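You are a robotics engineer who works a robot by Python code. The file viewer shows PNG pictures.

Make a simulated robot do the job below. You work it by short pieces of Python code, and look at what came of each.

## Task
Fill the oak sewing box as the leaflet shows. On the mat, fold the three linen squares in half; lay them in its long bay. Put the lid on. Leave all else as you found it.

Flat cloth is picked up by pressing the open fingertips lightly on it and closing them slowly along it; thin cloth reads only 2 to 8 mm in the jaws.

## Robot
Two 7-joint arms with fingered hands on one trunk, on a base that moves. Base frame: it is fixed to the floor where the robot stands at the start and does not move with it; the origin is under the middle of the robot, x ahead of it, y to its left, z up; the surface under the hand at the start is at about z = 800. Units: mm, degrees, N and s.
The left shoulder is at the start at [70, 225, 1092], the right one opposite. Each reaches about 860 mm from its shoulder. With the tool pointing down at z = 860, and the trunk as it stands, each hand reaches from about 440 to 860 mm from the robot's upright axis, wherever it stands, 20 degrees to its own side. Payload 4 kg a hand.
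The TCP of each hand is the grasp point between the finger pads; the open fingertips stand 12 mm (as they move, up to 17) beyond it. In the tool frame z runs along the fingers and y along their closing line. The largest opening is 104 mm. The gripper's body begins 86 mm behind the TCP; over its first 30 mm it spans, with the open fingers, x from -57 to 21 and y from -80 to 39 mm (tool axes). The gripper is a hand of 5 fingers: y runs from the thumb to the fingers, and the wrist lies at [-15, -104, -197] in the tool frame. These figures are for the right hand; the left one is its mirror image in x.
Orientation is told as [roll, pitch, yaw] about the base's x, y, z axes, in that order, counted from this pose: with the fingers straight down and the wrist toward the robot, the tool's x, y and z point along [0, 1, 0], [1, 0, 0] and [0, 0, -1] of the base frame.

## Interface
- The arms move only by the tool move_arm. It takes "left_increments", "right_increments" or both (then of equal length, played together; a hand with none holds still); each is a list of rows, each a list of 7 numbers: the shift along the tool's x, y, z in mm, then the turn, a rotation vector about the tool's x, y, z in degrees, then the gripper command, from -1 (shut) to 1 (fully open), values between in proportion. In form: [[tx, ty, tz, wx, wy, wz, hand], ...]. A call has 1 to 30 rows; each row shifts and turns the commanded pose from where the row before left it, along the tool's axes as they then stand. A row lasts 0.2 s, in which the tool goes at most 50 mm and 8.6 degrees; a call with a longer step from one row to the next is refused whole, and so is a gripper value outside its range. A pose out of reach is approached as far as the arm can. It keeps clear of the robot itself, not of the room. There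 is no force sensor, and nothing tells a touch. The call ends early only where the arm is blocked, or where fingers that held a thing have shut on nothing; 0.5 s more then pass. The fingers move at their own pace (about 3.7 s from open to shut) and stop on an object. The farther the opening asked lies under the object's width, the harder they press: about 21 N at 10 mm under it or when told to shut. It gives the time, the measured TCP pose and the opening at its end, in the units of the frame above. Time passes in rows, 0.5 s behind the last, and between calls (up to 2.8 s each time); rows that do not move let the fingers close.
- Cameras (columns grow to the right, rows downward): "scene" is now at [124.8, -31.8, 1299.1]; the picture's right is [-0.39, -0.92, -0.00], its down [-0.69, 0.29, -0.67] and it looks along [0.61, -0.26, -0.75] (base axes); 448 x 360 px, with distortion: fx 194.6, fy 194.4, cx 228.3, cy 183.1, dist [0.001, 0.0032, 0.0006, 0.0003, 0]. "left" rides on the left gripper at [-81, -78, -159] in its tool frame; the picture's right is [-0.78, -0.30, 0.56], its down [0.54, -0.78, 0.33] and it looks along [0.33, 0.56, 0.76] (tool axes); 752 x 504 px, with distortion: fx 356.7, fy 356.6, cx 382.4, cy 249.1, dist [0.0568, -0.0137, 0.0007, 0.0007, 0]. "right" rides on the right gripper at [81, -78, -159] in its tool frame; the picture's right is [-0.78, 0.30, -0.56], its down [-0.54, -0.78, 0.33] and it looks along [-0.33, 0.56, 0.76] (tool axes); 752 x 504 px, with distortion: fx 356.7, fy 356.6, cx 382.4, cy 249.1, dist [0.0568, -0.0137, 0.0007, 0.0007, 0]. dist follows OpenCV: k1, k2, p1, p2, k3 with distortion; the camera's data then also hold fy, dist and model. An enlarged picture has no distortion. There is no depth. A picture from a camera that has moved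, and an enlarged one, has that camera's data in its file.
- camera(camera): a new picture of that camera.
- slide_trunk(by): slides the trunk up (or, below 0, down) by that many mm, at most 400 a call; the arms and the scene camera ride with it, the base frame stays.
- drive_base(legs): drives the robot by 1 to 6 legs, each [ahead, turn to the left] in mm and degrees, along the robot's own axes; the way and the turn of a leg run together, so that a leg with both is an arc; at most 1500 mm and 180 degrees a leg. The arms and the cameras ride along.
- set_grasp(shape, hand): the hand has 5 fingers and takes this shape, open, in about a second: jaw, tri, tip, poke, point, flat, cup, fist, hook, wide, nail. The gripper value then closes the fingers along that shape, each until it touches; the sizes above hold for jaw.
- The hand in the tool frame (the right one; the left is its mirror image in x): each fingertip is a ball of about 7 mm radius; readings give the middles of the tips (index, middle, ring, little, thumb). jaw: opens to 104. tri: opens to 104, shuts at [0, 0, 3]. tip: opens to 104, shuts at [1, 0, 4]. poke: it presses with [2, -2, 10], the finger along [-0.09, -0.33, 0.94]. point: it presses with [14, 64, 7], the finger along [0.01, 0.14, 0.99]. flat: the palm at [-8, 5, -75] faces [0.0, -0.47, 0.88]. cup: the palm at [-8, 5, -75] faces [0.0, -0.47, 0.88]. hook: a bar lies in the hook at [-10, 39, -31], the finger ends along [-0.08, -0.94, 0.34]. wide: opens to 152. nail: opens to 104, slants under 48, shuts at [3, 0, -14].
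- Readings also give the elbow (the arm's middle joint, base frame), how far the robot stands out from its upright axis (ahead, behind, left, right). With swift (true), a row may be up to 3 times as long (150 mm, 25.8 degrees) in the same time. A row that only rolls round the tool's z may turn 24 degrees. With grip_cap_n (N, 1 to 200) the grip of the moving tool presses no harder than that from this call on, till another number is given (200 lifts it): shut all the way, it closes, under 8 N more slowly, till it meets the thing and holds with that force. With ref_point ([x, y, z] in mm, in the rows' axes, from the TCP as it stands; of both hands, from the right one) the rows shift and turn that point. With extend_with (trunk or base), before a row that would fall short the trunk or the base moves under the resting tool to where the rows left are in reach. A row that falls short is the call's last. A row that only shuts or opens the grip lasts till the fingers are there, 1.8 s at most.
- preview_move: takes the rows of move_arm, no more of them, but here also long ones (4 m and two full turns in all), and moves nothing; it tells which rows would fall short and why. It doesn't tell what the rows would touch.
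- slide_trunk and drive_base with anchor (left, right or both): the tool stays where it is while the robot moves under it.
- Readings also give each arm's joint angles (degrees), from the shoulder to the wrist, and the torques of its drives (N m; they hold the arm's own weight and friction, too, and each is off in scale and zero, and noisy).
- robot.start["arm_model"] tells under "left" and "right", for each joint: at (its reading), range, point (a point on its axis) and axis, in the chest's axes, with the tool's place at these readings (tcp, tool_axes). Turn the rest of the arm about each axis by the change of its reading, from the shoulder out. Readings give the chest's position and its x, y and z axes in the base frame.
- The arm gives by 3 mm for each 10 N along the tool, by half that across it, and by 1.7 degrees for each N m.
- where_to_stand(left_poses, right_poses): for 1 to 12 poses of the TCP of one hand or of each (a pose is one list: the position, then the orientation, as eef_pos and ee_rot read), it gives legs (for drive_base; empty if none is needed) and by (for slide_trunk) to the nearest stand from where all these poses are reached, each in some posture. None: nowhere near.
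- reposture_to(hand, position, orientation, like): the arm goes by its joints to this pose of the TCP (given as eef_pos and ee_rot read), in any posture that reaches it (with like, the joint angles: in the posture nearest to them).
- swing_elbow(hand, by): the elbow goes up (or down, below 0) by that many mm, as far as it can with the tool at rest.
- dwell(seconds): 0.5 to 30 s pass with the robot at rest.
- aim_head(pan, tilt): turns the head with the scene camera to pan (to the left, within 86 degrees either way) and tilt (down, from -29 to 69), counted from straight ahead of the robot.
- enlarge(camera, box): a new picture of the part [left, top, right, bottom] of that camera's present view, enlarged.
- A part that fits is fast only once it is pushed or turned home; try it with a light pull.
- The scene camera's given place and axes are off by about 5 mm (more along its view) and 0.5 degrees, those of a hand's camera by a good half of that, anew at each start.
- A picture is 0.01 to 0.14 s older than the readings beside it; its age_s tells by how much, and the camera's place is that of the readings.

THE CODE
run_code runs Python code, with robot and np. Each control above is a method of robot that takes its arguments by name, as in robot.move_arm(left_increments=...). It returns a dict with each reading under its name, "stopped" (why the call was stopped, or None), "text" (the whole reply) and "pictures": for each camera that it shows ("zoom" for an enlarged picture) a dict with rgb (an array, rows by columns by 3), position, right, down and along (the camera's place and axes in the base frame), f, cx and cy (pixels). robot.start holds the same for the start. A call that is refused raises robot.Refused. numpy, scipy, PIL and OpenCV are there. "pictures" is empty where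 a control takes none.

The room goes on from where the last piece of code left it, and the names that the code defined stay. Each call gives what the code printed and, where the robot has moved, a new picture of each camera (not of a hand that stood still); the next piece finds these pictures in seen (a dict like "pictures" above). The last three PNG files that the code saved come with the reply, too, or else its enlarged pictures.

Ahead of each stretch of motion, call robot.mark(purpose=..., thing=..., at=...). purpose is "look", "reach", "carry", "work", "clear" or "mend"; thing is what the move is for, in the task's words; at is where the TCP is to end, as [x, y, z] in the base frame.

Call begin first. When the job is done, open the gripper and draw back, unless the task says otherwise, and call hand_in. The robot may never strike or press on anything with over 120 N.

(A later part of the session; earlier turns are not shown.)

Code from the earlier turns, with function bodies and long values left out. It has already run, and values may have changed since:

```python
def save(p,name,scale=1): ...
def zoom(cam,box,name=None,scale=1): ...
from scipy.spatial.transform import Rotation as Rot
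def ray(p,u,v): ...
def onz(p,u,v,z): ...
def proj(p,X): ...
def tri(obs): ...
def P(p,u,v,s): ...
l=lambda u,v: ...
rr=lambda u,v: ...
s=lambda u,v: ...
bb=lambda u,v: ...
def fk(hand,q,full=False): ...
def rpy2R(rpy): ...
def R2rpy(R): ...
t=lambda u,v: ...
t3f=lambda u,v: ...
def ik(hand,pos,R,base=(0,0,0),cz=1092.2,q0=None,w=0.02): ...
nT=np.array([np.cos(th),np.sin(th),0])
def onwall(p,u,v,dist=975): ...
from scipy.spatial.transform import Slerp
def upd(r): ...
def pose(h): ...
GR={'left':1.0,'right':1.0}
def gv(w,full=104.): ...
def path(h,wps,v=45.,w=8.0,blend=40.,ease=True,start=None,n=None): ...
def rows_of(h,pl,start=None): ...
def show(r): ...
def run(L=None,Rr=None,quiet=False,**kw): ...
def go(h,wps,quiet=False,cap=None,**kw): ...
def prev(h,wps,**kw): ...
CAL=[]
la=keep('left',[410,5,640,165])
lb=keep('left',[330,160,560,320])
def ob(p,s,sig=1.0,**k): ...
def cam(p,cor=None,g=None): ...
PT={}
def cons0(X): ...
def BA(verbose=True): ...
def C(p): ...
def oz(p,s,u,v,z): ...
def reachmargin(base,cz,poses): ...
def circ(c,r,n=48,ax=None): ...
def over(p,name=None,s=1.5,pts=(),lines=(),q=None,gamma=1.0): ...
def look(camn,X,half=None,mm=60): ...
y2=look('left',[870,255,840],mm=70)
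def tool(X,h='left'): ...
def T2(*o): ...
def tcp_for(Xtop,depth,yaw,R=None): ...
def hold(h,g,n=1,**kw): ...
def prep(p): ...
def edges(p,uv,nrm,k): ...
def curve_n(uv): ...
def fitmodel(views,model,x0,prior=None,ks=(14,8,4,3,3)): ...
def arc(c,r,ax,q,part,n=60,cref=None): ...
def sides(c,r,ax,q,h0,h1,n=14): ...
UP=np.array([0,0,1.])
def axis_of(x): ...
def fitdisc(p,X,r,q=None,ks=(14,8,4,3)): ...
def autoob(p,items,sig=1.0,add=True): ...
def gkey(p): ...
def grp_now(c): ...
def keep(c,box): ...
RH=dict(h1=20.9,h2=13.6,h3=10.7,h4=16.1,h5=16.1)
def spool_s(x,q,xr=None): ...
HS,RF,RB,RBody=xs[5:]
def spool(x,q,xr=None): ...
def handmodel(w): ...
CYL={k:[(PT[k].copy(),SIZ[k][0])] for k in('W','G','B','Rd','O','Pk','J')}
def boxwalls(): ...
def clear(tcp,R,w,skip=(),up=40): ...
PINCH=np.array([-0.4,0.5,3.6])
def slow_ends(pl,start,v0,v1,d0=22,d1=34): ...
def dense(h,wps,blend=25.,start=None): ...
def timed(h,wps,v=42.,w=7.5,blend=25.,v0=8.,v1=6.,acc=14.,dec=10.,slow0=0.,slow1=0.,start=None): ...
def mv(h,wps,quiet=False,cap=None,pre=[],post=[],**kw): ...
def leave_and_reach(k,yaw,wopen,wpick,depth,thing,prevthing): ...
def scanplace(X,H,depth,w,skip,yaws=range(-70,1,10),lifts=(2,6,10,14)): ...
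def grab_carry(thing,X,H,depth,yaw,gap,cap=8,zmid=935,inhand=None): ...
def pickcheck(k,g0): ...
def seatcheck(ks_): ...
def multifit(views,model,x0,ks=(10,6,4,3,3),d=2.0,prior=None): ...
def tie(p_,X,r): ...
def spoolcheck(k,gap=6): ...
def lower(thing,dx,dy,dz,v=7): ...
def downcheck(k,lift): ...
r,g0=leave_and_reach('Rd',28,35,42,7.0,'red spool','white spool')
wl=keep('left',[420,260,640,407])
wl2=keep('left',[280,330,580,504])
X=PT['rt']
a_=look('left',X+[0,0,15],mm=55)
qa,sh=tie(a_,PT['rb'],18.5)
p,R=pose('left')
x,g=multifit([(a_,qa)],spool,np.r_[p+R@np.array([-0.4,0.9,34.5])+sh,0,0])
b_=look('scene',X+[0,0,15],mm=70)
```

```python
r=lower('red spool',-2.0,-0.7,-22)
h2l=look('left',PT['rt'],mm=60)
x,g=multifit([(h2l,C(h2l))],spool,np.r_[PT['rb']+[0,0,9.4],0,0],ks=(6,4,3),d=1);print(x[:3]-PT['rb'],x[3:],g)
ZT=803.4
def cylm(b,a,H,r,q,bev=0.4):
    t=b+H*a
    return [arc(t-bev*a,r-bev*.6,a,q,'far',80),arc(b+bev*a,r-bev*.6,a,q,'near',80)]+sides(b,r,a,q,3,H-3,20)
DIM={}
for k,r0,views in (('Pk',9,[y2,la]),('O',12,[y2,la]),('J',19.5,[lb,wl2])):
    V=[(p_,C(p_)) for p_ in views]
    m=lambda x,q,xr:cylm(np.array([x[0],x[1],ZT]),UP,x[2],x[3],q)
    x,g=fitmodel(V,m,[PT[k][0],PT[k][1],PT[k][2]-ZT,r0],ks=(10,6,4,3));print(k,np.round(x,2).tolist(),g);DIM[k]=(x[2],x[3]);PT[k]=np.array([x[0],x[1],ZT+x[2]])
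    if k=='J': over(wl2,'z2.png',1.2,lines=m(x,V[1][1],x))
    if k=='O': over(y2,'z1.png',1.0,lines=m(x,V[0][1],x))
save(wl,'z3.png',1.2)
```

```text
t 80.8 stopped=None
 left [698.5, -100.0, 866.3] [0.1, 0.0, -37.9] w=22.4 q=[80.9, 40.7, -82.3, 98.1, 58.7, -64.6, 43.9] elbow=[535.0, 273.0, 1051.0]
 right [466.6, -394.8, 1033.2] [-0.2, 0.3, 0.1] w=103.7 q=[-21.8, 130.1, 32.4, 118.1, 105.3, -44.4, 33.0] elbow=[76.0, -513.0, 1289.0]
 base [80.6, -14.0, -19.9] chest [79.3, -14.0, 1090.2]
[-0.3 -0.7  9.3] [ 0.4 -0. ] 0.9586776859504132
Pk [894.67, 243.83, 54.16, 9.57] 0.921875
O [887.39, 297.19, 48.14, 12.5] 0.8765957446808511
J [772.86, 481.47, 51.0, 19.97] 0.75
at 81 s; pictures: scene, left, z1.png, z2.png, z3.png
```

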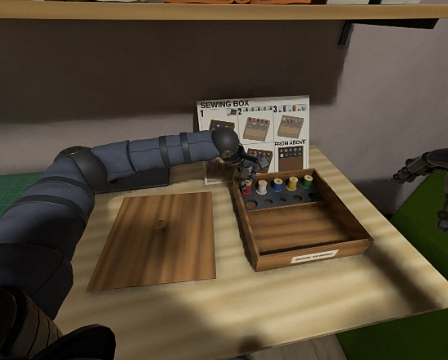

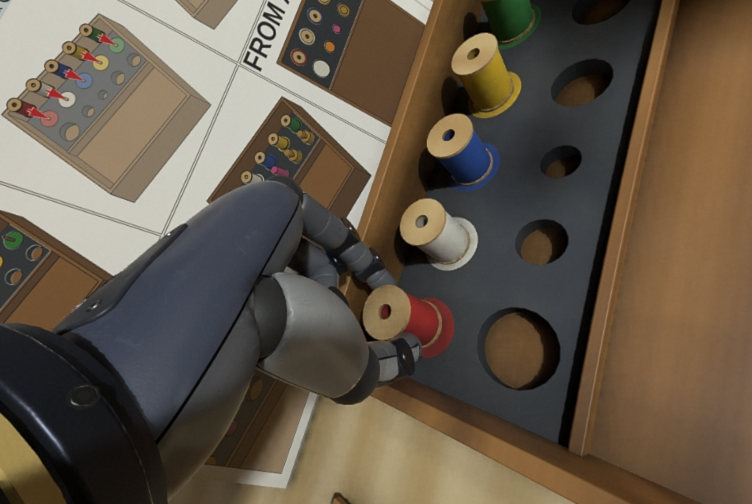

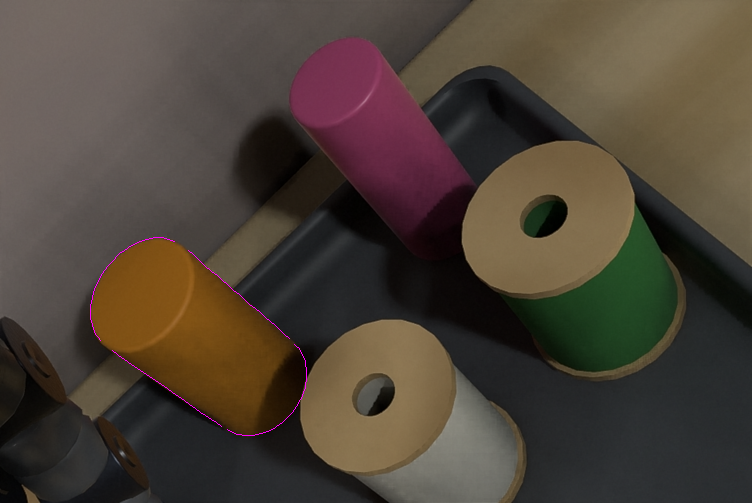

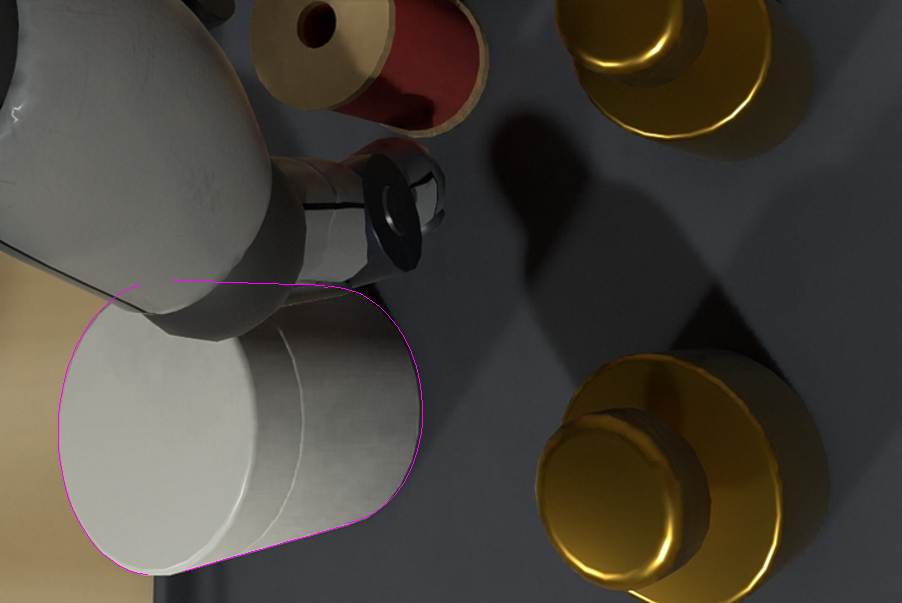

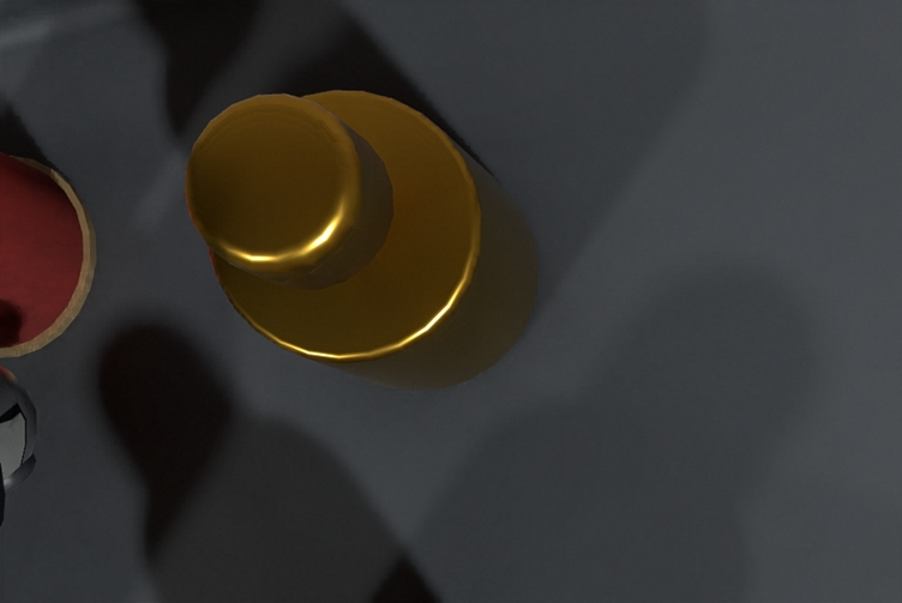

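```python
CYL['Rd']=[(PT['rb']+[0,0,HS],14.5)]
for k in('Pk','O','J'): CYL[k]=[(PT[k].copy(),DIM[k][1])]
_hm=handmodel
def handmodel(w): return np.vstack([_hm(w),[[-81,-78,-165,32],[15,-104,-197,48],[15,-60,-135,48],[10,-15,-100,35],[40,-15,-100,25]]])
def Rl(yaw,lean): return rpy2R([0,0,yaw])@Rot.from_euler('y',lean,degrees=True).as_matrix()
BASE=(79.3,-13.9,-20)
def elb(tcp,R):
    q,e=ik('left',tcp,R,base=BASE,cz=1090,q0=[77,60,-80,65,66,-53,25]);return int(q[3]) if e<1 else -1
for k,w in(('Pk',30),('O',35)):
    for lean in(-15,0,15,25):
        print(k,lean,[(y,clear(tcp_for(PT[k],7.5,0,Rl(y,lean)),Rl(y,lean),w,(k,) if k=='Pk' else (k,'Pk'))) for y in(-65,-50,-35,45,55,65)])
print(Rl(-35,25))
for y,ln_ in((55,0),(-45,25),(-45,-25),(-60,25)): print(y,ln_,elb(tcp_for(PT['Pk'],7.5,0,Rl(y,ln_)),Rl(y,ln_)))
```

```text
Pk -15 [(-65, (-40.8, 'wall', 23)), (-50, (-35.9, 'wall', 21)), (-35, (-29.9, 'wall', 21)), (45, (6.4, 'wall', 4)), (55, (11.3, 'wall', 4)), (65, (12.7, 'O', 2))]
Pk 0 [(-65, (-18.4, 'wall', 21)), (-50, (-19.0, 'wall', 21)), (-35, (-16.2, 'wall', 21)), (45, (0.7, 'wall', 4)), (55, (4.2, 'wall', 4)), (65, (-9.5, 'wall', 22))]
Pk 15 [(-65, (1.8, 'wall', 18)), (-50, (-0.0, 'wall', 18)), (-35, (-0.2, 'wall', 21)), (45, (-6.7, 'wall', 6)), (55, (-19.1, 'wall', 22)), (65, (-43.2, 'wall', 22))]
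Pk 25 [(-65, (10.9, 'O', 8)), (-50, (9.8, 'wall', 18)), (-35, (8.4, 'wall', 18)), (45, (-14.0, 'wall', 6)), (55, (-35.3, 'wall', 22)), (65, (-61.9, 'wall', 22))]
O -15 [(-65, (-42.6, 'wall', 23)), (-50, (-37.7, 'wall', 21)), (-35, (-31.8, 'wall', 21)), (45, (3.6, 'wall', 4)), (55, (8.6, 'wall', 4)), (65, (14.3, 'wall', 4))]
O 0 [(-65, (-20.2, 'wall', 21)), (-50, (-20.8, 'wall', 21)), (-35, (-18.0, 'wall', 21)), (45, (-2.1, 'wall', 4)), (55, (1.6, 'wall', 4)), (65, (-11.3, 'wall', 22))]
O 15 [(-65, (0.0, 'wall', 18)), (-50, (-1.8, 'wall', 18)), (-35, (-2.0, 'wall', 21)), (45, (-8.5, 'wall', 6)), (55, (-20.9, 'wall', 22)), (65, (-45.0, 'wall', 22))]
O 25 [(-65, (11.0, 'wall', 18)), (-50, (8.0, 'wall', 18)), (-35, (6.6, 'wall', 18)), (45, (-15.8, 'wall', 6)), (55, (-37.1, 'wall', 22)), (65, (-63.7, 'wall', 22))]
[[ 0.5  0.8  0.2]
 [ 0.7 -0.6  0.3]
 [ 0.4  0.  -0.9]]
55 0 47
-45 25 65
-45 -25 -1
-60 25 59
at 81 s; pictures: none, as the robot has not moved
```

```python
hh=look('left',PT['h1'],mm=45);q=C(hh)
D,r1,g=fitdisc(hh,PT['h1'],20.9,q);print(D-PT['h1'],r1,g)
m=lambda x,q,xr:[arc(np.array([D[0],D[1],x[0]]),r1,UP,q,'far',80)]
for z0 in(805,808,811): print(fitmodel([(hh,q)],m,[z0]))
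x,g=fitmodel([(hh,q)],m,[808]);ZF=x[0];over(hh,'z1.png',1.0,lines=m(x,q,x)+[circ(D,r1)])
for k,hk,w in(('Pk','h3',27),('O','h2',33)):
    for lift in(1,):
        print(k,[(y,clear(tcp_for([*PT[hk][:2],ZF+DIM[k][0]+lift],7.5,0,Rl(y,27)),Rl(y,27),w,(k,))) for y in(-65,-55,-45,-35,-25)])
CYL['Pk']=[(np.r_[PT['h3'][:2],ZF+DIM['Pk'][0]],9.6)];CYL['O']=[(np.r_[PT['h2'][:2],ZF+DIM['O'][0]],12.5)]
for dep in(7,10,17):
  for lift in(1,6):
    print('J',dep,lift,[(y,clear(tcp_for([*PT['h1'][:2],ZF+51+lift],dep,y),rpy2R([0,0,y]),46,('J',))) for y in(-35,-25,-15,-5,10)])
```

```text
[ 0.5 -0.   0. ] 21.016945018078545 0.8148148148148148
(array([808.9]), 0.9473684210526315)
(array([808.9]), 0.8947368421052632)
(array([808.9]), 0.8947368421052632)
Pk [(-65, (32.4, 'B', 0)), (-55, (29.0, 'B', 0)), (-45, (25.5, 'B', 0)), (-35, (22.3, 'B', 0)), (-25, (18.8, 'B', 1))]
O [(-65, (31.6, 'B', 2)), (-55, (26.4, 'B', 2)), (-45, (21.9, 'B', 2)), (-35, (18.6, 'B', 2)), (-25, (16.7, 'B', 2))]
J 7 1 [(-35, (-1.8, 'box', 10)), (-25, (2.9, 'box', 10)), (-15, (7.4, 'Rd', 2)), (-5, (1.9, 'Rd', 2)), (10, (-2.4, 'Rd', 2))]
J 7 6 [(-35, (1.1, 'box', 10)), (-25, (5.0, 'box', 10)), (-15, (9.4, 'Rd', 1)), (-5, (4.5, 'Rd', 1)), (10, (0.2, 'Rd', 1))]
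J 10 1 [(-35, (-2.7, 'box', 10)), (-25, (2.4, 'box', 10)), (-15, (6.5, 'Rd', 2)), (-5, (0.5, 'Rd', 2)), (10, (-5.0, 'Rd', 2))]
J 10 6 [(-35, (-0.9, 'box', 10)), (-25, (3.6, 'box', 10)), (-15, (8.2, 'Rd', 2)), (-5, (3.1, 'Rd', 2)), (10, (-1.2, 'Rd', 1))]
J 17 1 [(-35, (-2.7, 'box', 10)), (-25, (2.4, 'box', 10)), (-15, (6.2, 'Rd', 2)), (-5, (0.0, 'Rd', 2)), (10, (-6.6, 'Rd', 2))]
J 17 6 [(-35, (-2.7, 'box', 10)), (-25, (2.4, 'box', 10)), (-15, (6.2, 'Rd', 2)), (-5, (0.1, 'Rd', 2)), (10, (-6.3, 'Rd', 2))]
at 81 s; pictures: z1.png
```

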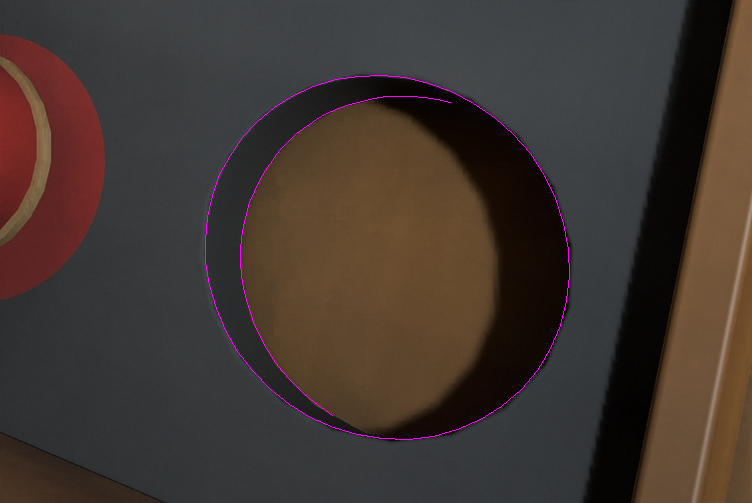

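```python
for k in('Pk','O'): CYL[k]=[(PT[k].copy(),DIM[k][1])]
def leave_reach2(k,R1,wopen,wpick,depth,thing,prevthing,zt=918,back=14):
    p,R=pose('left');g=tcp_for(PT[k],depth,0,R1)
    robot.mark(purpose="clear", thing=prevthing, at=(p+[0,0,35]).tolist())
    hold('left',gv(wopen),quiet=True)
    robot.mark(purpose="reach", thing=thing, at=g.tolist())
    Rm=Slerp([0,1],Rot.from_matrix([R,R1]))(0.55).as_matrix();mid=np.array([700,95,928.])
    up=np.array([g[0],g[1],zt])-back*nT
    wps=[([p[0],p[1],915],None,gv(wopen)),(mid,Rm,gv(wpick)),(up,R1),(g+[0,0,28],R1),(g,R1)]
    return mv('left',wps,v=46,blend=28,v0=12,v1=8,slow0=10,slow1=15),g
def cylfit(k,p_,q_,b0,free=True,prior=None):
    H,r_=DIM[k];m=lambda x,q,xr:cylm(np.array(x[:3]),axis_of(x),H,r_,q)
    x,g=multifit([(p_,q_)] if not isinstance(p_,list) else list(zip(p_,q_)),m,np.r_[b0,0,0],prior=prior)
    return x,g,m
def pickcheck2(k,g0):
    y3=look('left',g0-[0,0,18],mm=62);q=C(y3)
    x,g,m=cylfit(k,y3,q,np.r_[PT[k][:2],ZT],prior=lambda x:[x[3]*5,x[4]*5,(x[2]-ZT)*3]);p,R=pose('left')
    pin=p+R@PINCH;print(k,x,round(g,2),'axis at pinch height in tool',tool([x[0],x[1],pin[2]]))
    over(y3,'z1.png',1.0,lines=m(x,q,x),gamma=0.7);return x
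RPk=Rl(-42,27);print(clear(tcp_for(PT['Pk'],8,0,RPk),RPk,31,('Pk',)))
r,g0=leave_reach2('Pk',RPk,33,31,8,'pink cylinder','red spool')
x=pickcheck2('Pk',g0);seatcheck('rwbyg')
```

```text
(10.7, 'wall', 18)
t 86.3 stopped=None
 left [892.5, 244.2, 852.1] [26.9, 0.0, -41.7] w=33.5 q=[79.0, 61.5, -83.1, 68.5, 69.7, -43.3, -16.4] elbow=[479.0, 379.0, 1060.0]
 right [466.5, -394.7, 1033.2] [-0.2, 0.3, 0.1] w=103.7 q=[-21.9, 130.1, 32.3, 118.2, 105.2, -44.2, 33.1] elbow=[76.0, -513.0, 1290.0]
 base [80.6, -14.0, -19.9] chest [79.3, -13.9, 1091.3]
Pk [895.2 243.9 804.2  -0.9  -0.3] 0.96 axis at pinch height in tool [-0.1  2.2  3.7]
seat r [2.1 2.  2.2] [-10.6  -8.4] 0.99
seat w [ 1.3  0.7 -0.8] [-0.  -0.2] 1.0
seat b [ 0.3  0.4 -0.3] [-0.2 -0.1] 1.0
seat y [ 0.1 -0.5  0.1] [0.2 0.2] 0.99
seat g [ 2.  -0.4 -2. ] [-0.4  0.5] 0.99
at 86 s; pictures: scene, left, z1.png, z2.png
```

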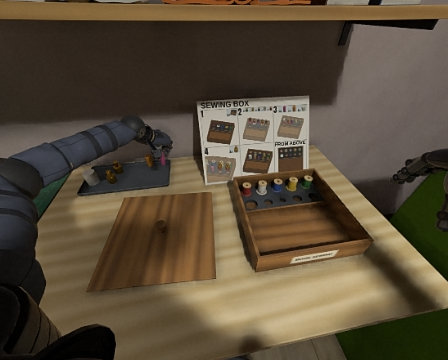

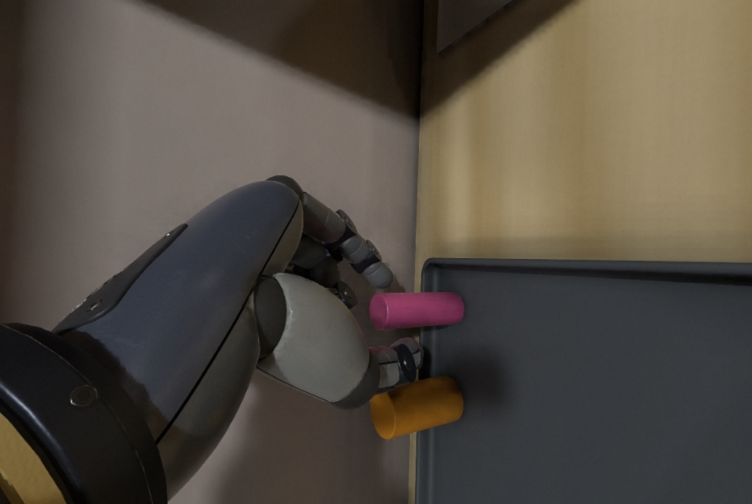

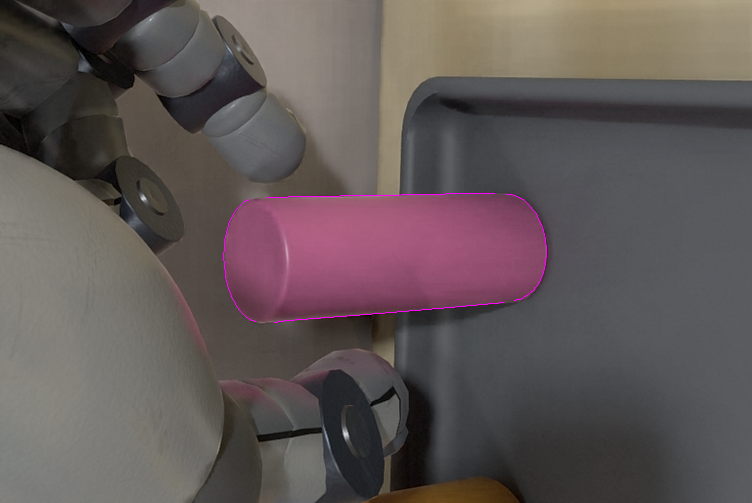

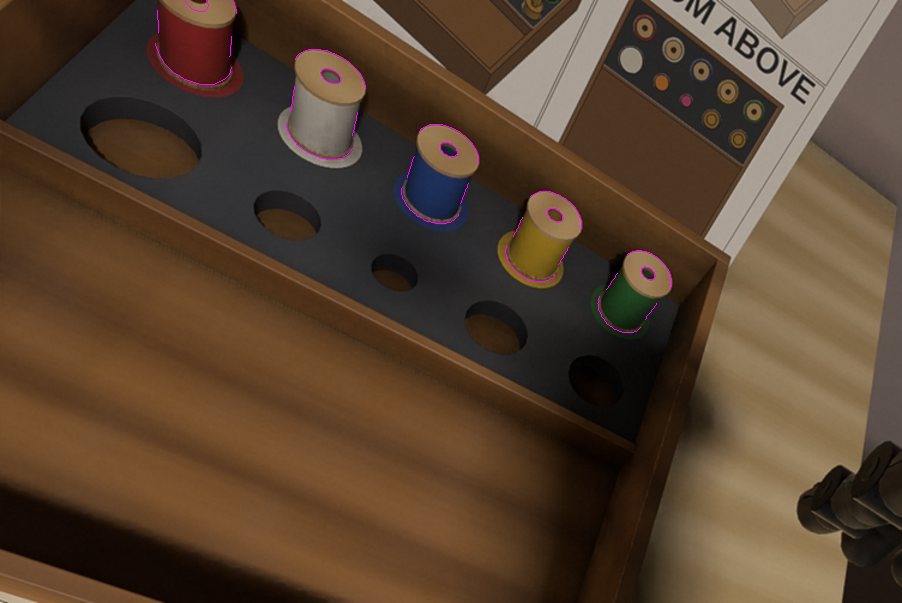

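```python
a_=look('scene',PT['rt']+[5,-20,0],mm=60);b_=look('right',PT['rt'],mm=55)
x,g=multifit([(a_,C(a_)),(b_,C(b_))],spool,np.r_[PT['rb']+[2,2,2.2],-10,-8],ks=(6,4,3));print(x[:3]-PT['rb'],x[3:],g)
ref=lambda q:spool(np.r_[PT['rb'],0,0],q)
over(a_,'z1.png',2.5,lines=ref(C(a_)));over(b_,'z2.png',1.5,lines=ref(C(b_)));
```

```text
[1.2 0.1 2.5] [-7.5  0.2] 0.7894736842105263
at 86 s; pictures: z1.png, z2.png
```

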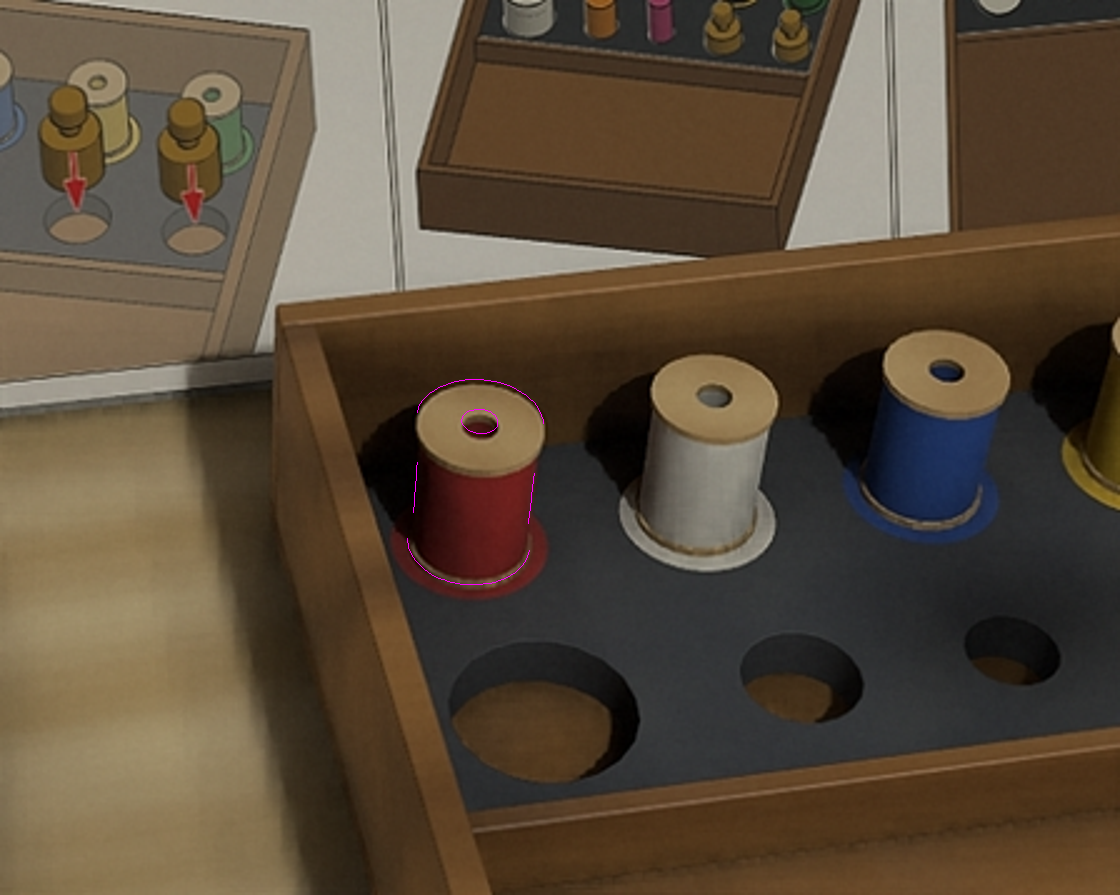

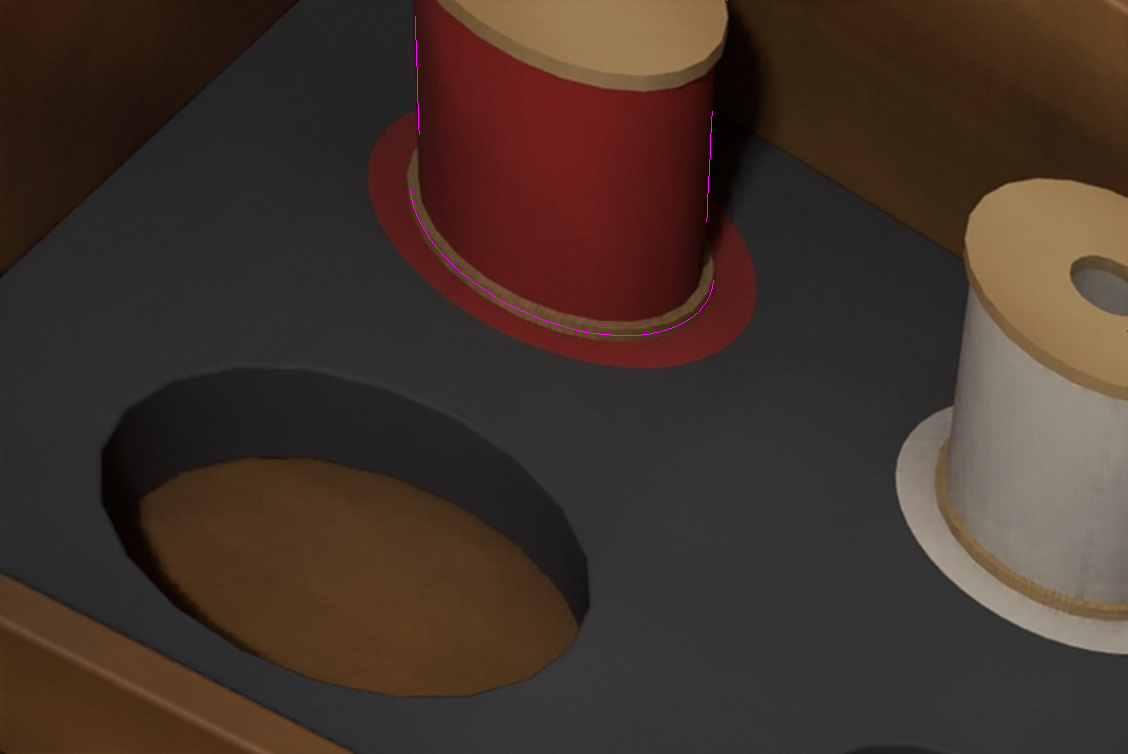

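```python
def grab_carry2(k,thing,hk,R1,gap,xfit,cap=8,zmid=945,shift=True,back=14):
    p,R=pose('left');pin=p+R@PINCH;off=np.array([xfit[0],xfit[1],pin[2]])-pin
    off=(off@R[:,1])*R[:,1] if shift else 0*off
    depth=PT[k][2]-pin[2];H=DIM[k][0]
    hv=tcp_for(PT[hk]+[0,0,gap+H],depth,0,R1)
    robot.mark(purpose="carry", thing=thing, at=hv.tolist())
    rows=[[*(R.T@off),0,0,0,GR['left']]] if np.linalg.norm(off)>0.8 else []
    r=run(rows+[[0,0,0,0,0,0,-1]],quiet=True,grip_cap_n=cap);print('width',r['left_grip_width'],'depth',depth)
    p,R=pose('left');Rm=Slerp([0,1],Rot.from_matrix([R,R1]))(0.5).as_matrix()
    wps=[(p+[0,0,22],None),(np.array([p[0],p[1],zmid-8])-back*nT,None),([685,90,zmid],Rm),([hv[0],hv[1],zmid-5],R1),(hv,R1)]
    r=mv('left',wps,v=42,blend=26,v0=10,v1=7,slow0=8,slow1=5)
    p,R=pose('left');return p+R@PINCH-[0,0,H-depth]
def holecheck(k,hk,b0,second='right'):
    X=PT[hk];a_=look('left',X+[0,0,24],mm=62);b_=look(second,X+[0,0,24],mm=80)
    qa,sh=tie(a_,X,RH[hk]);qb,_=tie(b_,X,RH[hk])
    x,g,m=cylfit(k,a_,qa,b0+sh);print('left only',x[:3]-X,x[3:],round(g,2),'expected z',b0[2]-X[2])
    x2,g,m=cylfit(k,[a_,b_],[qa,qb],x[:3]);print('both',x2[:3]-X,x2[3:],round(g,2))
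    x3,g,m=cylfit(k,[a_,b_],[qa,qb],x[:3],prior=lambda y:[(y[2]-b0[2])*4]);print('both,z held',x3[:3]-X,x3[3:],round(g,2))
    over(a_,'z1.png',1.2,lines=m(x2,qa,x2)+[circ(X,RH[hk])],q=qa,gamma=.7);over(b_,'z2.png',1.2 if second=='right' else 2,lines=m(x2,qb,x2)+[circ(X,RH[hk])],q=qb,gamma=.7)
    return x2
b0=grab_carry2('Pk','pink cylinder','h3',RPk,4,x)
x=holecheck('Pk','h3',b0)
```

```text
Traceback (most recent call last):
  File "code49", line 21, in <module>
    b0=grab_carry2('Pk','pink cylinder','h3',RPk,4,x)
  File "code49", line 8, in grab_carry2
    r=run(rows+[[0,0,0,0,0,0,-1]],quiet=True,grip_cap_n=cap);print('width',r['left_grip_width'],'depth',depth)
  File "code13", line 58, in run
    out=upd(robot.move_arm(**a))
            ~~~~~~~~~~~~~~^^^^^
Refused: row 1 steps farther than a row can; nothing moved
at 86 s; pictures: scene
```

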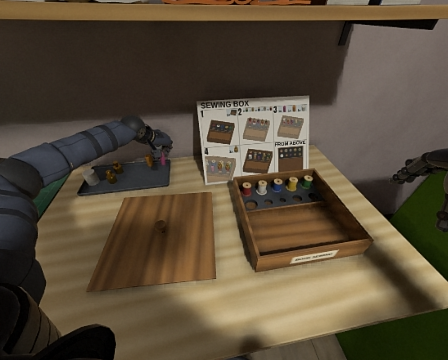

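```python
GR['left']=gv(31)
def guard(k,xf): assert np.linalg.norm(np.array(xf[:2])-PT[k][:2])<4 and np.linalg.norm(np.array(xf[:2])-pose('left')[0][:2])<6
xp=pickcheck2('Pk',g0);guard('Pk',xp)
b0=grab_carry2('Pk','pink cylinder','h3',RPk,4,xp)
xh=holecheck('Pk','h3',b0)
```

```text
Pk [895.2 243.9 804.1  -0.8  -0.3] 0.95 axis at pinch height in tool [-0.1  2.2  3.8]
width 15.9 depth 8.853934843443767
t 92.6 stopped=None
 left [662.3, -221.1, 874.9] [26.7, 0.1, -42.2] w=15.9 q=[86.1, 11.2, -90.1, 86.6, 42.0, -85.2, 46.6] elbow=[544.0, 103.0, 1065.0]
 right [466.6, -394.8, 1033.2] [-0.2, 0.3, 0.1] w=103.7 q=[-21.6, 130.1, 32.7, 117.9, 105.8, -44.8, 32.7] elbow=[75.0, -513.0, 1287.0]
 base [80.6, -14.0, -19.9] chest [79.3, -14.0, 1087.5]
 target left [ 0.1 -0.1  0. ] 10.67 0.96
 target right [-0.2 -0.5  0. ] 10.47 0.78
left only [-2.5  0.5  6.1] [ 1.2 -1.9] 0.97 expected z 4.192992708664406
both [-2.6  0.6  6.2] [ 1.2 -2.1] 0.79
both,z held [-2.6  0.6  6.2] [ 1.2 -2. ] 0.8
at 93 s; pictures: scene, left, z1.png, z2.png
```

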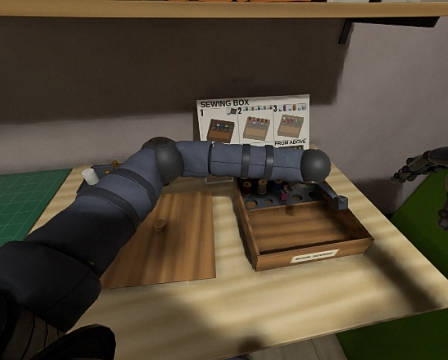

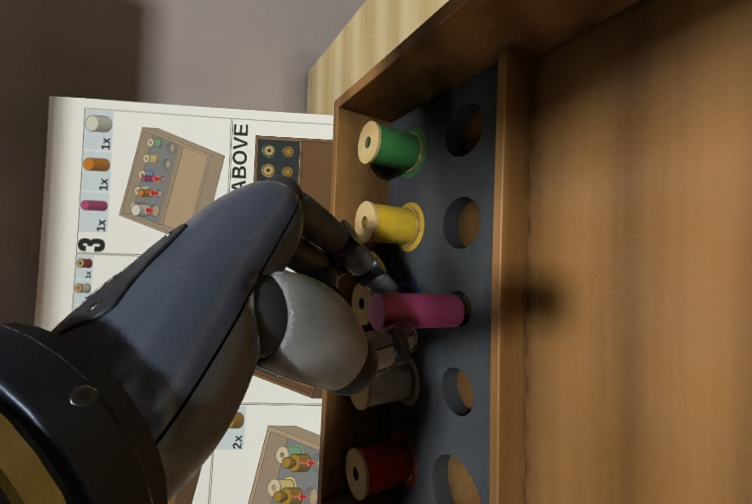

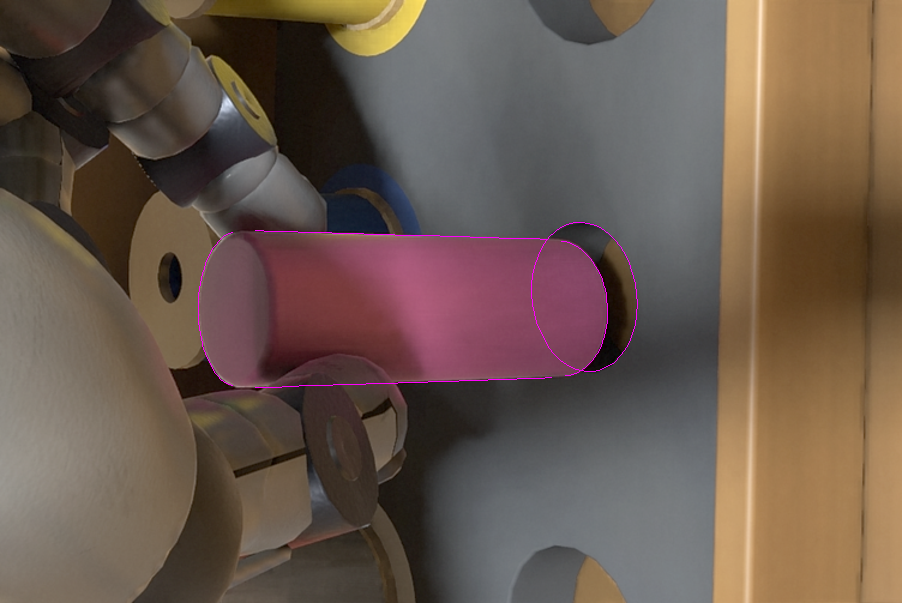

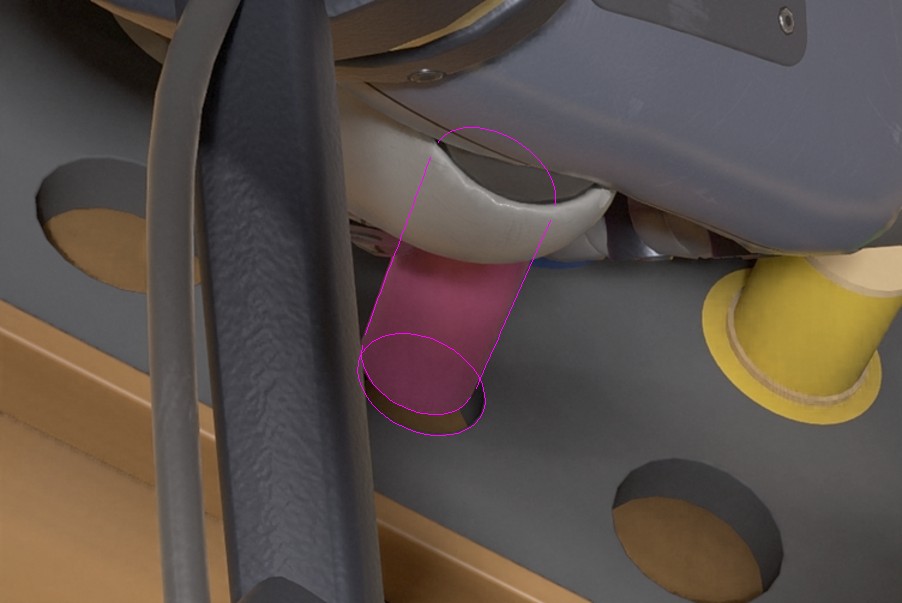

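```python
def lastpic(c,near):
    for p_ in CAL[::-1]:
        if p_['cam']==c and np.linalg.norm(p_['tcp']-near)<4 and p_['f']>500: return p_
def dimsfit(k,pk,extra=()):
    V=[(p_,C(p_)) for p_ in (pk,)+tuple(extra)];m=lambda x,q,xr:cylm(np.array([x[0],x[1],ZT]),UP,x[2],x[3],q)
    x,g=fitmodel(V,m,[PT[k][0],PT[k][1],*DIM[k]],ks=(8,5,3,3));print('dims',k,np.round(x,2).tolist(),round(g,2));return x
pk=lastpic('left',g0);xd=dimsfit('Pk',pk);DIM['Pk']=(xd[2],xd[3])
X=PT['h3'];a_=look('left',X+[0,0,24],mm=62);s_=look('scene',X+[0,0,24],mm=60)
qa,sh=tie(a_,X,RH['h3']);qs,_=tie(s_,X,RH['h3'])
xh,g,m=cylfit('Pk',a_,qa,b0+sh);print('left only',xh[:3]-X,xh[3:],round(g,2))
x2,g,m=cylfit('Pk',[a_,s_],[qa,qs],xh[:3]);print('with scene',x2[:3]-X,x2[3:],round(g,2))
over(s_,'z2.png',2.5,lines=m(xh,qs,xh)+[circ(X,RH['h3'])],q=qs,gamma=.6);
```

```text
dims Pk [895.88, 244.19, 54.01, 9.67] 0.99
 target left [ 0.1 -0.1  0. ] 10.67 0.96
 target scene [ 3.9 -2.8  0. ] 9.97 0.91
left only [-1.6  0.9  5. ] [ 2.9 -1.4] 0.97
with scene [-1.8  0.8  5.3] [ 2.4 -1.5] 0.87
at 93 s; pictures: z2.png
```

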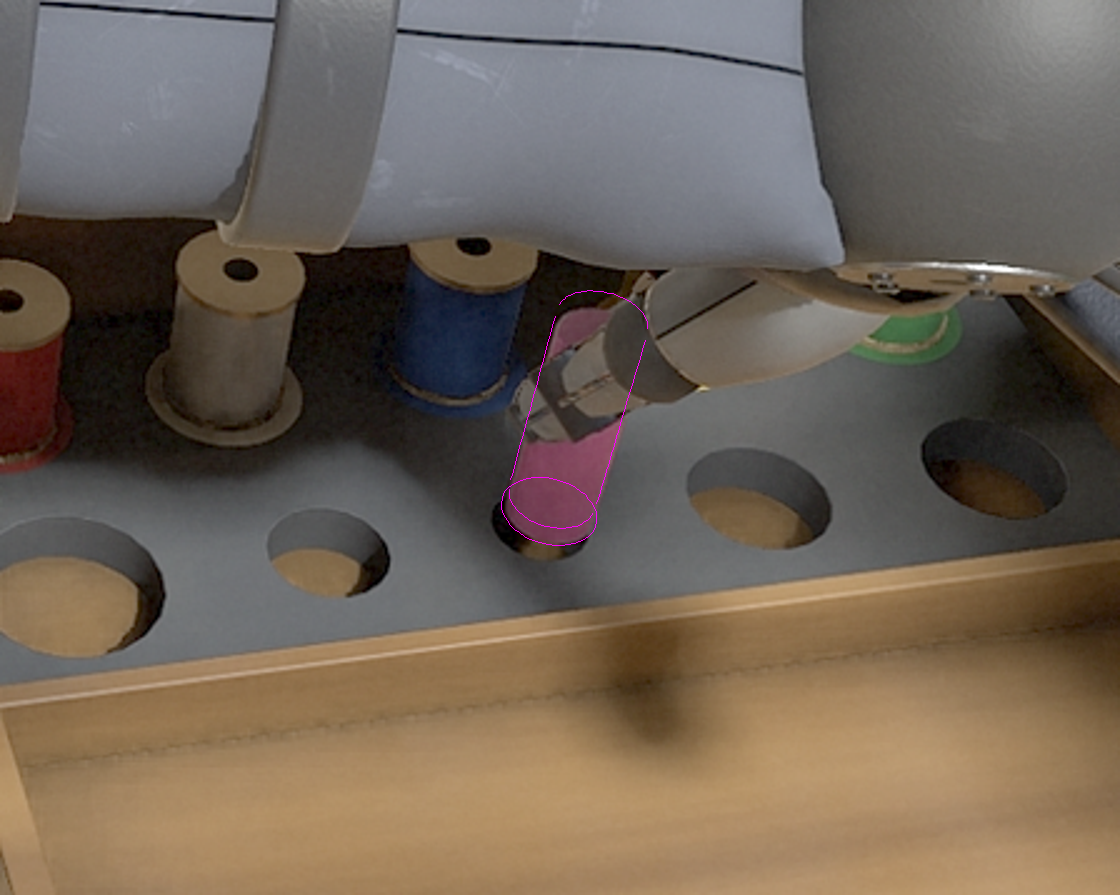

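```python
def tie_multi(cname,keys,mm=130):
    w=look(cname,np.mean([PT[k] for k in keys],0),mm=mm);q=C(w);ds=[];H,W=w['rgb'].shape[:2]
    for k in keys:
        u,v=proj(q,PT[k])[0]
        if not(0<u<W and 0<v<H): continue
        D,rr_,g=fitdisc(w,PT[k],RH[k],q,ks=(6,4,3,3))
        if g>0.8 and abs(rr_-RH[k])<0.3: ds.append(D-PT[k])
    print(' tie',cname,np.round(ds,1).tolist());return -np.median(ds,0) if ds else np.zeros(3)
def shifted(p_,sh): q=C(p_);q['position']=q['position']+sh;return q
shs=tie_multi('scene',['h1','h2','h4','h5']);shr=tie_multi('right',['h1','h2','h4','h5'],mm=170);shl=tie_multi('left',['h2','h3','h4'],mm=110)
r_=look('right',X+[0,0,24],mm=70)
qa,qs,qr=shifted(a_,shl),shifted(s_,shs),shifted(r_,shr)
x2,g,m=cylfit('Pk',[a_,s_,r_],[qa,qs,qr],xh[:3]);print('three',x2[:3]-X,x2[3:],round(g,2))
H_,R_=DIM['Pk'];m2=lambda x,q,xr:cylm(np.array(x[:3]),axis_of(x),x[5],x[6],q)
x3,g=fitmodel([(a_,qa),(s_,qs),(r_,qr)],m2,np.r_[x2,H_,R_],ks=(3,3,2));print('three, free size',x3[:3]-X,x3[3:5],np.round(x3[5:],2).tolist(),round(g,2))
over(s_,'z2.png',2.5,lines=m(x2,qs,x2)+[circ(X,RH['h3'])],q=qs,gamma=.6);over(r_,'z1.png',1.3,lines=m(x2,qr,x2)+[circ(X,RH['h3'])],q=qr,gamma=.6);
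```

```text
tie scene [[-0.4, 0.5, 0.0], [-0.5, 0.4, 0.0], [-0.3, 0.5, 0.0], [-0.4, 0.6, 0.0]]
 tie right [[0.1, 0.2, 0.0], [0.1, 0.0, 0.0], [0.1, -0.0, 0.0]]
 tie left [[0.4, -0.3, 0.0], [0.2, -0.0, 0.0], [0.2, 0.2, 0.0]]
three [-3.2  0.2  6.7] [ 0.8 -1.8] 0.85
three, free size [-3.9  0.   7.2] [ 2.6 -1.4] [53.28, 9.57] 0.97
at 93 s; pictures: z2.png, z1.png
```

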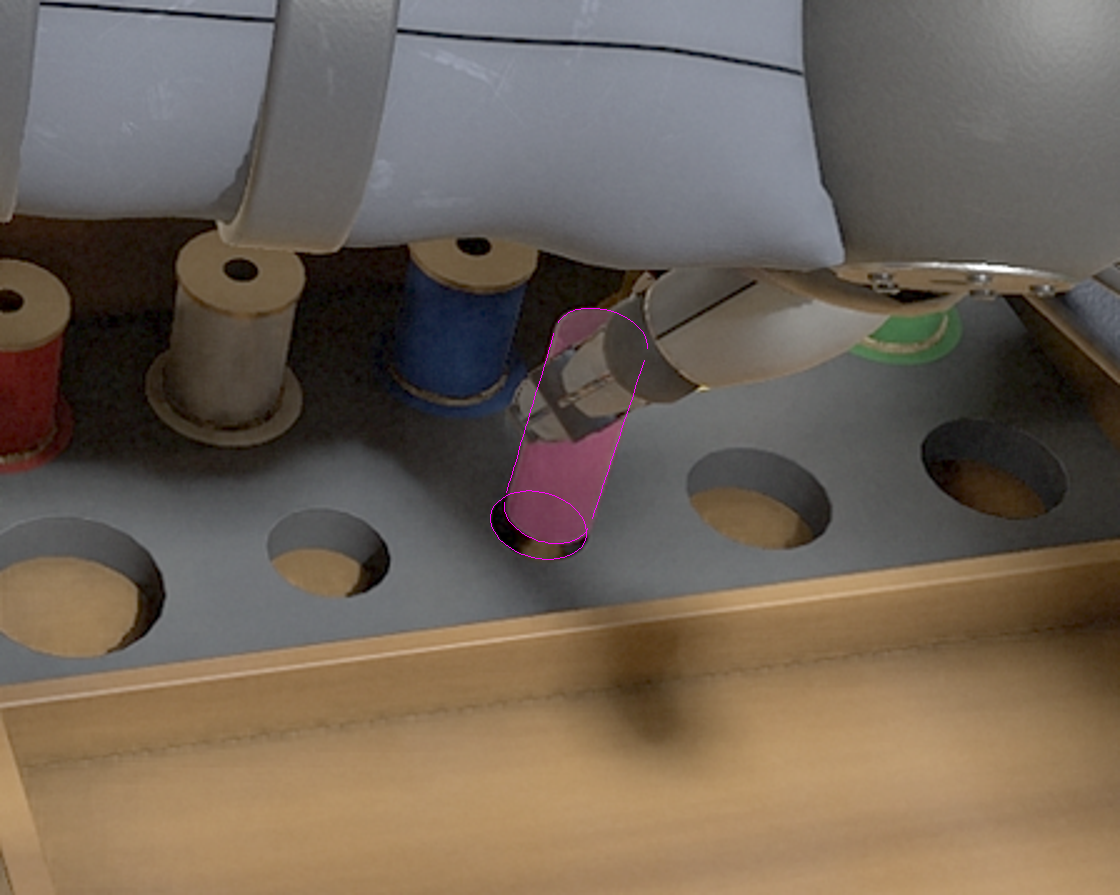

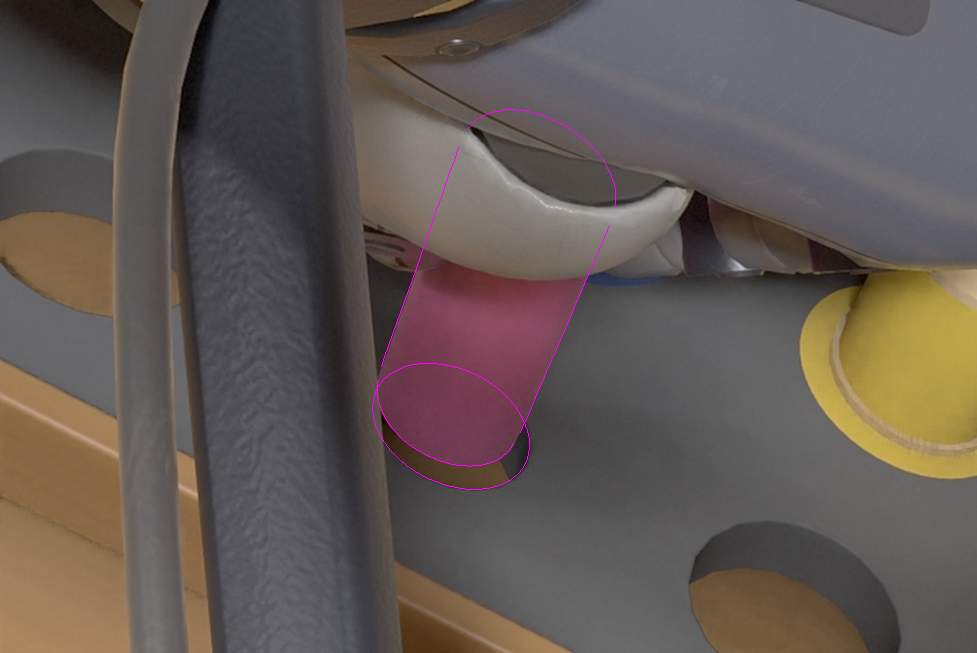

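```python
def enter(thing,hk,xrel,tilt,dz,v=5):
    """xrel: foot relative to the hole's centre; tilt in degrees (x,y); dz: how far to go down"""
    p,R=pose('left');foot=PT[hk]+np.array(xrel);a=axis_of([0,0,0,*tilt])
    rv=np.cross(a,UP);dR=Rot.from_rotvec(rv).as_matrix()
    p1=foot+dR@(p-foot)-[xrel[0],xrel[1],1.5];R1=dR@R;p2=p1-[0,0,dz-1.5]
    robot.mark(purpose="carry", thing=thing, at=p2.tolist())
    pl=[(p1,R1,GR['left'])]+path('left',[(p2,R1)],v=v,start=(p1,R1))
    return run(rows_of('left',pl))
def three(k,hk,b0,keys,free=False,model=None):
    X=PT[hk];V=[]
    for c,mm,mw in(('left',62,110),('scene',60,130),('right',70,170)):
        sh=tie_multi(c,keys,mm=mw);p_=look(c,X+[0,0,22],mm=mm);V.append((p_,shifted(p_,sh)))
    H_,R_=DIM[k];m=model or (lambda x,q,xr:cylm(np.array(x[:3]),axis_of(x),H_,R_,q))
    x1,g=multifit(V[:1],m,np.r_[b0,0,0]);print('left only',x1[:3]-X,x1[3:],round(g,2),'expected z',round(b0[2]-X[2],1))
    x,g=multifit(V,m,x1,d=1.5,ks=(6,4,3,3));print('three',x[:3]-X,x[3:],round(g,2))
    for i,(p_,q_) in enumerate(V): over(p_,'z%d.png'%(i+1),1.8 if p_['cam']=='scene' else 1.1,lines=m(x,q_,x)+[circ(X,RH[hk])],q=q_,gamma=.65)
    return x,V
DIM['Pk']=(53.4,9.58)
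r=enter('pink cylinder','h3',[-3.2,0.2,6.5],(2.0,-1.5),10.5)
a_=look('left',X+[0,0,22],mm=62);qa=shifted(a_,tie_multi('left',['h2','h4'],mm=110))
m=lambda x,q,xr:(lambda L:[L[0]]+[l_[5:] for l_ in L[2:]])(cylm(np.array(x[:3]),axis_of(x),*DIM['Pk'],q))
xh,g=fitmodel([(a_,qa)],m,np.r_[X-[0,0,4],0,0]);print(xh[:3]-X,xh[3:],g)
over(a_,'z1.png',1.3,lines=m(xh,qa,xh)+[circ(X,RH['h3'])],q=qa,gamma=.65)
s_=look('scene',X+[0,0,22],mm=60);over(s_,'z2.png',2,gamma=.6);
```

```text
t 93.7 stopped=None
 left [663.8, -220.3, 864.7] [26.9, -2.3, -42.2] w=15.9 q=[84.8, 12.0, -91.1, 88.3, 38.4, -84.0, 49.1] elbow=[545.0, 109.0, 1058.0]
 right [466.5, -394.9, 1033.2] [-0.2, 0.3, 0.1] w=103.7 q=[-21.6, 130.1, 32.7, 117.9, 105.8, -44.8, 32.7] elbow=[75.0, -513.0, 1287.0]
 base [80.6, -14.0, -19.9] chest [79.3, -14.1, 1087.5]
 tie left [[-0.1, -0.5, 0.0], [-0.3, 0.3, 0.0]]
code27:38: RuntimeWarning: invalid value encountered in arccos
  ax=ax/np.linalg.norm(ax);w=np.array(q['position'])-c;u=w-(w@ax)*ax;d=np.linalg.norm(u);u/=d;v=np.cross(ax,u);a=np.arccos(r/d)
[ 1.6  0.3 -3.5] [-0.6 -0.3] 0.9402985074626866
at 94 s; pictures: scene, left, z1.png, z2.png
```

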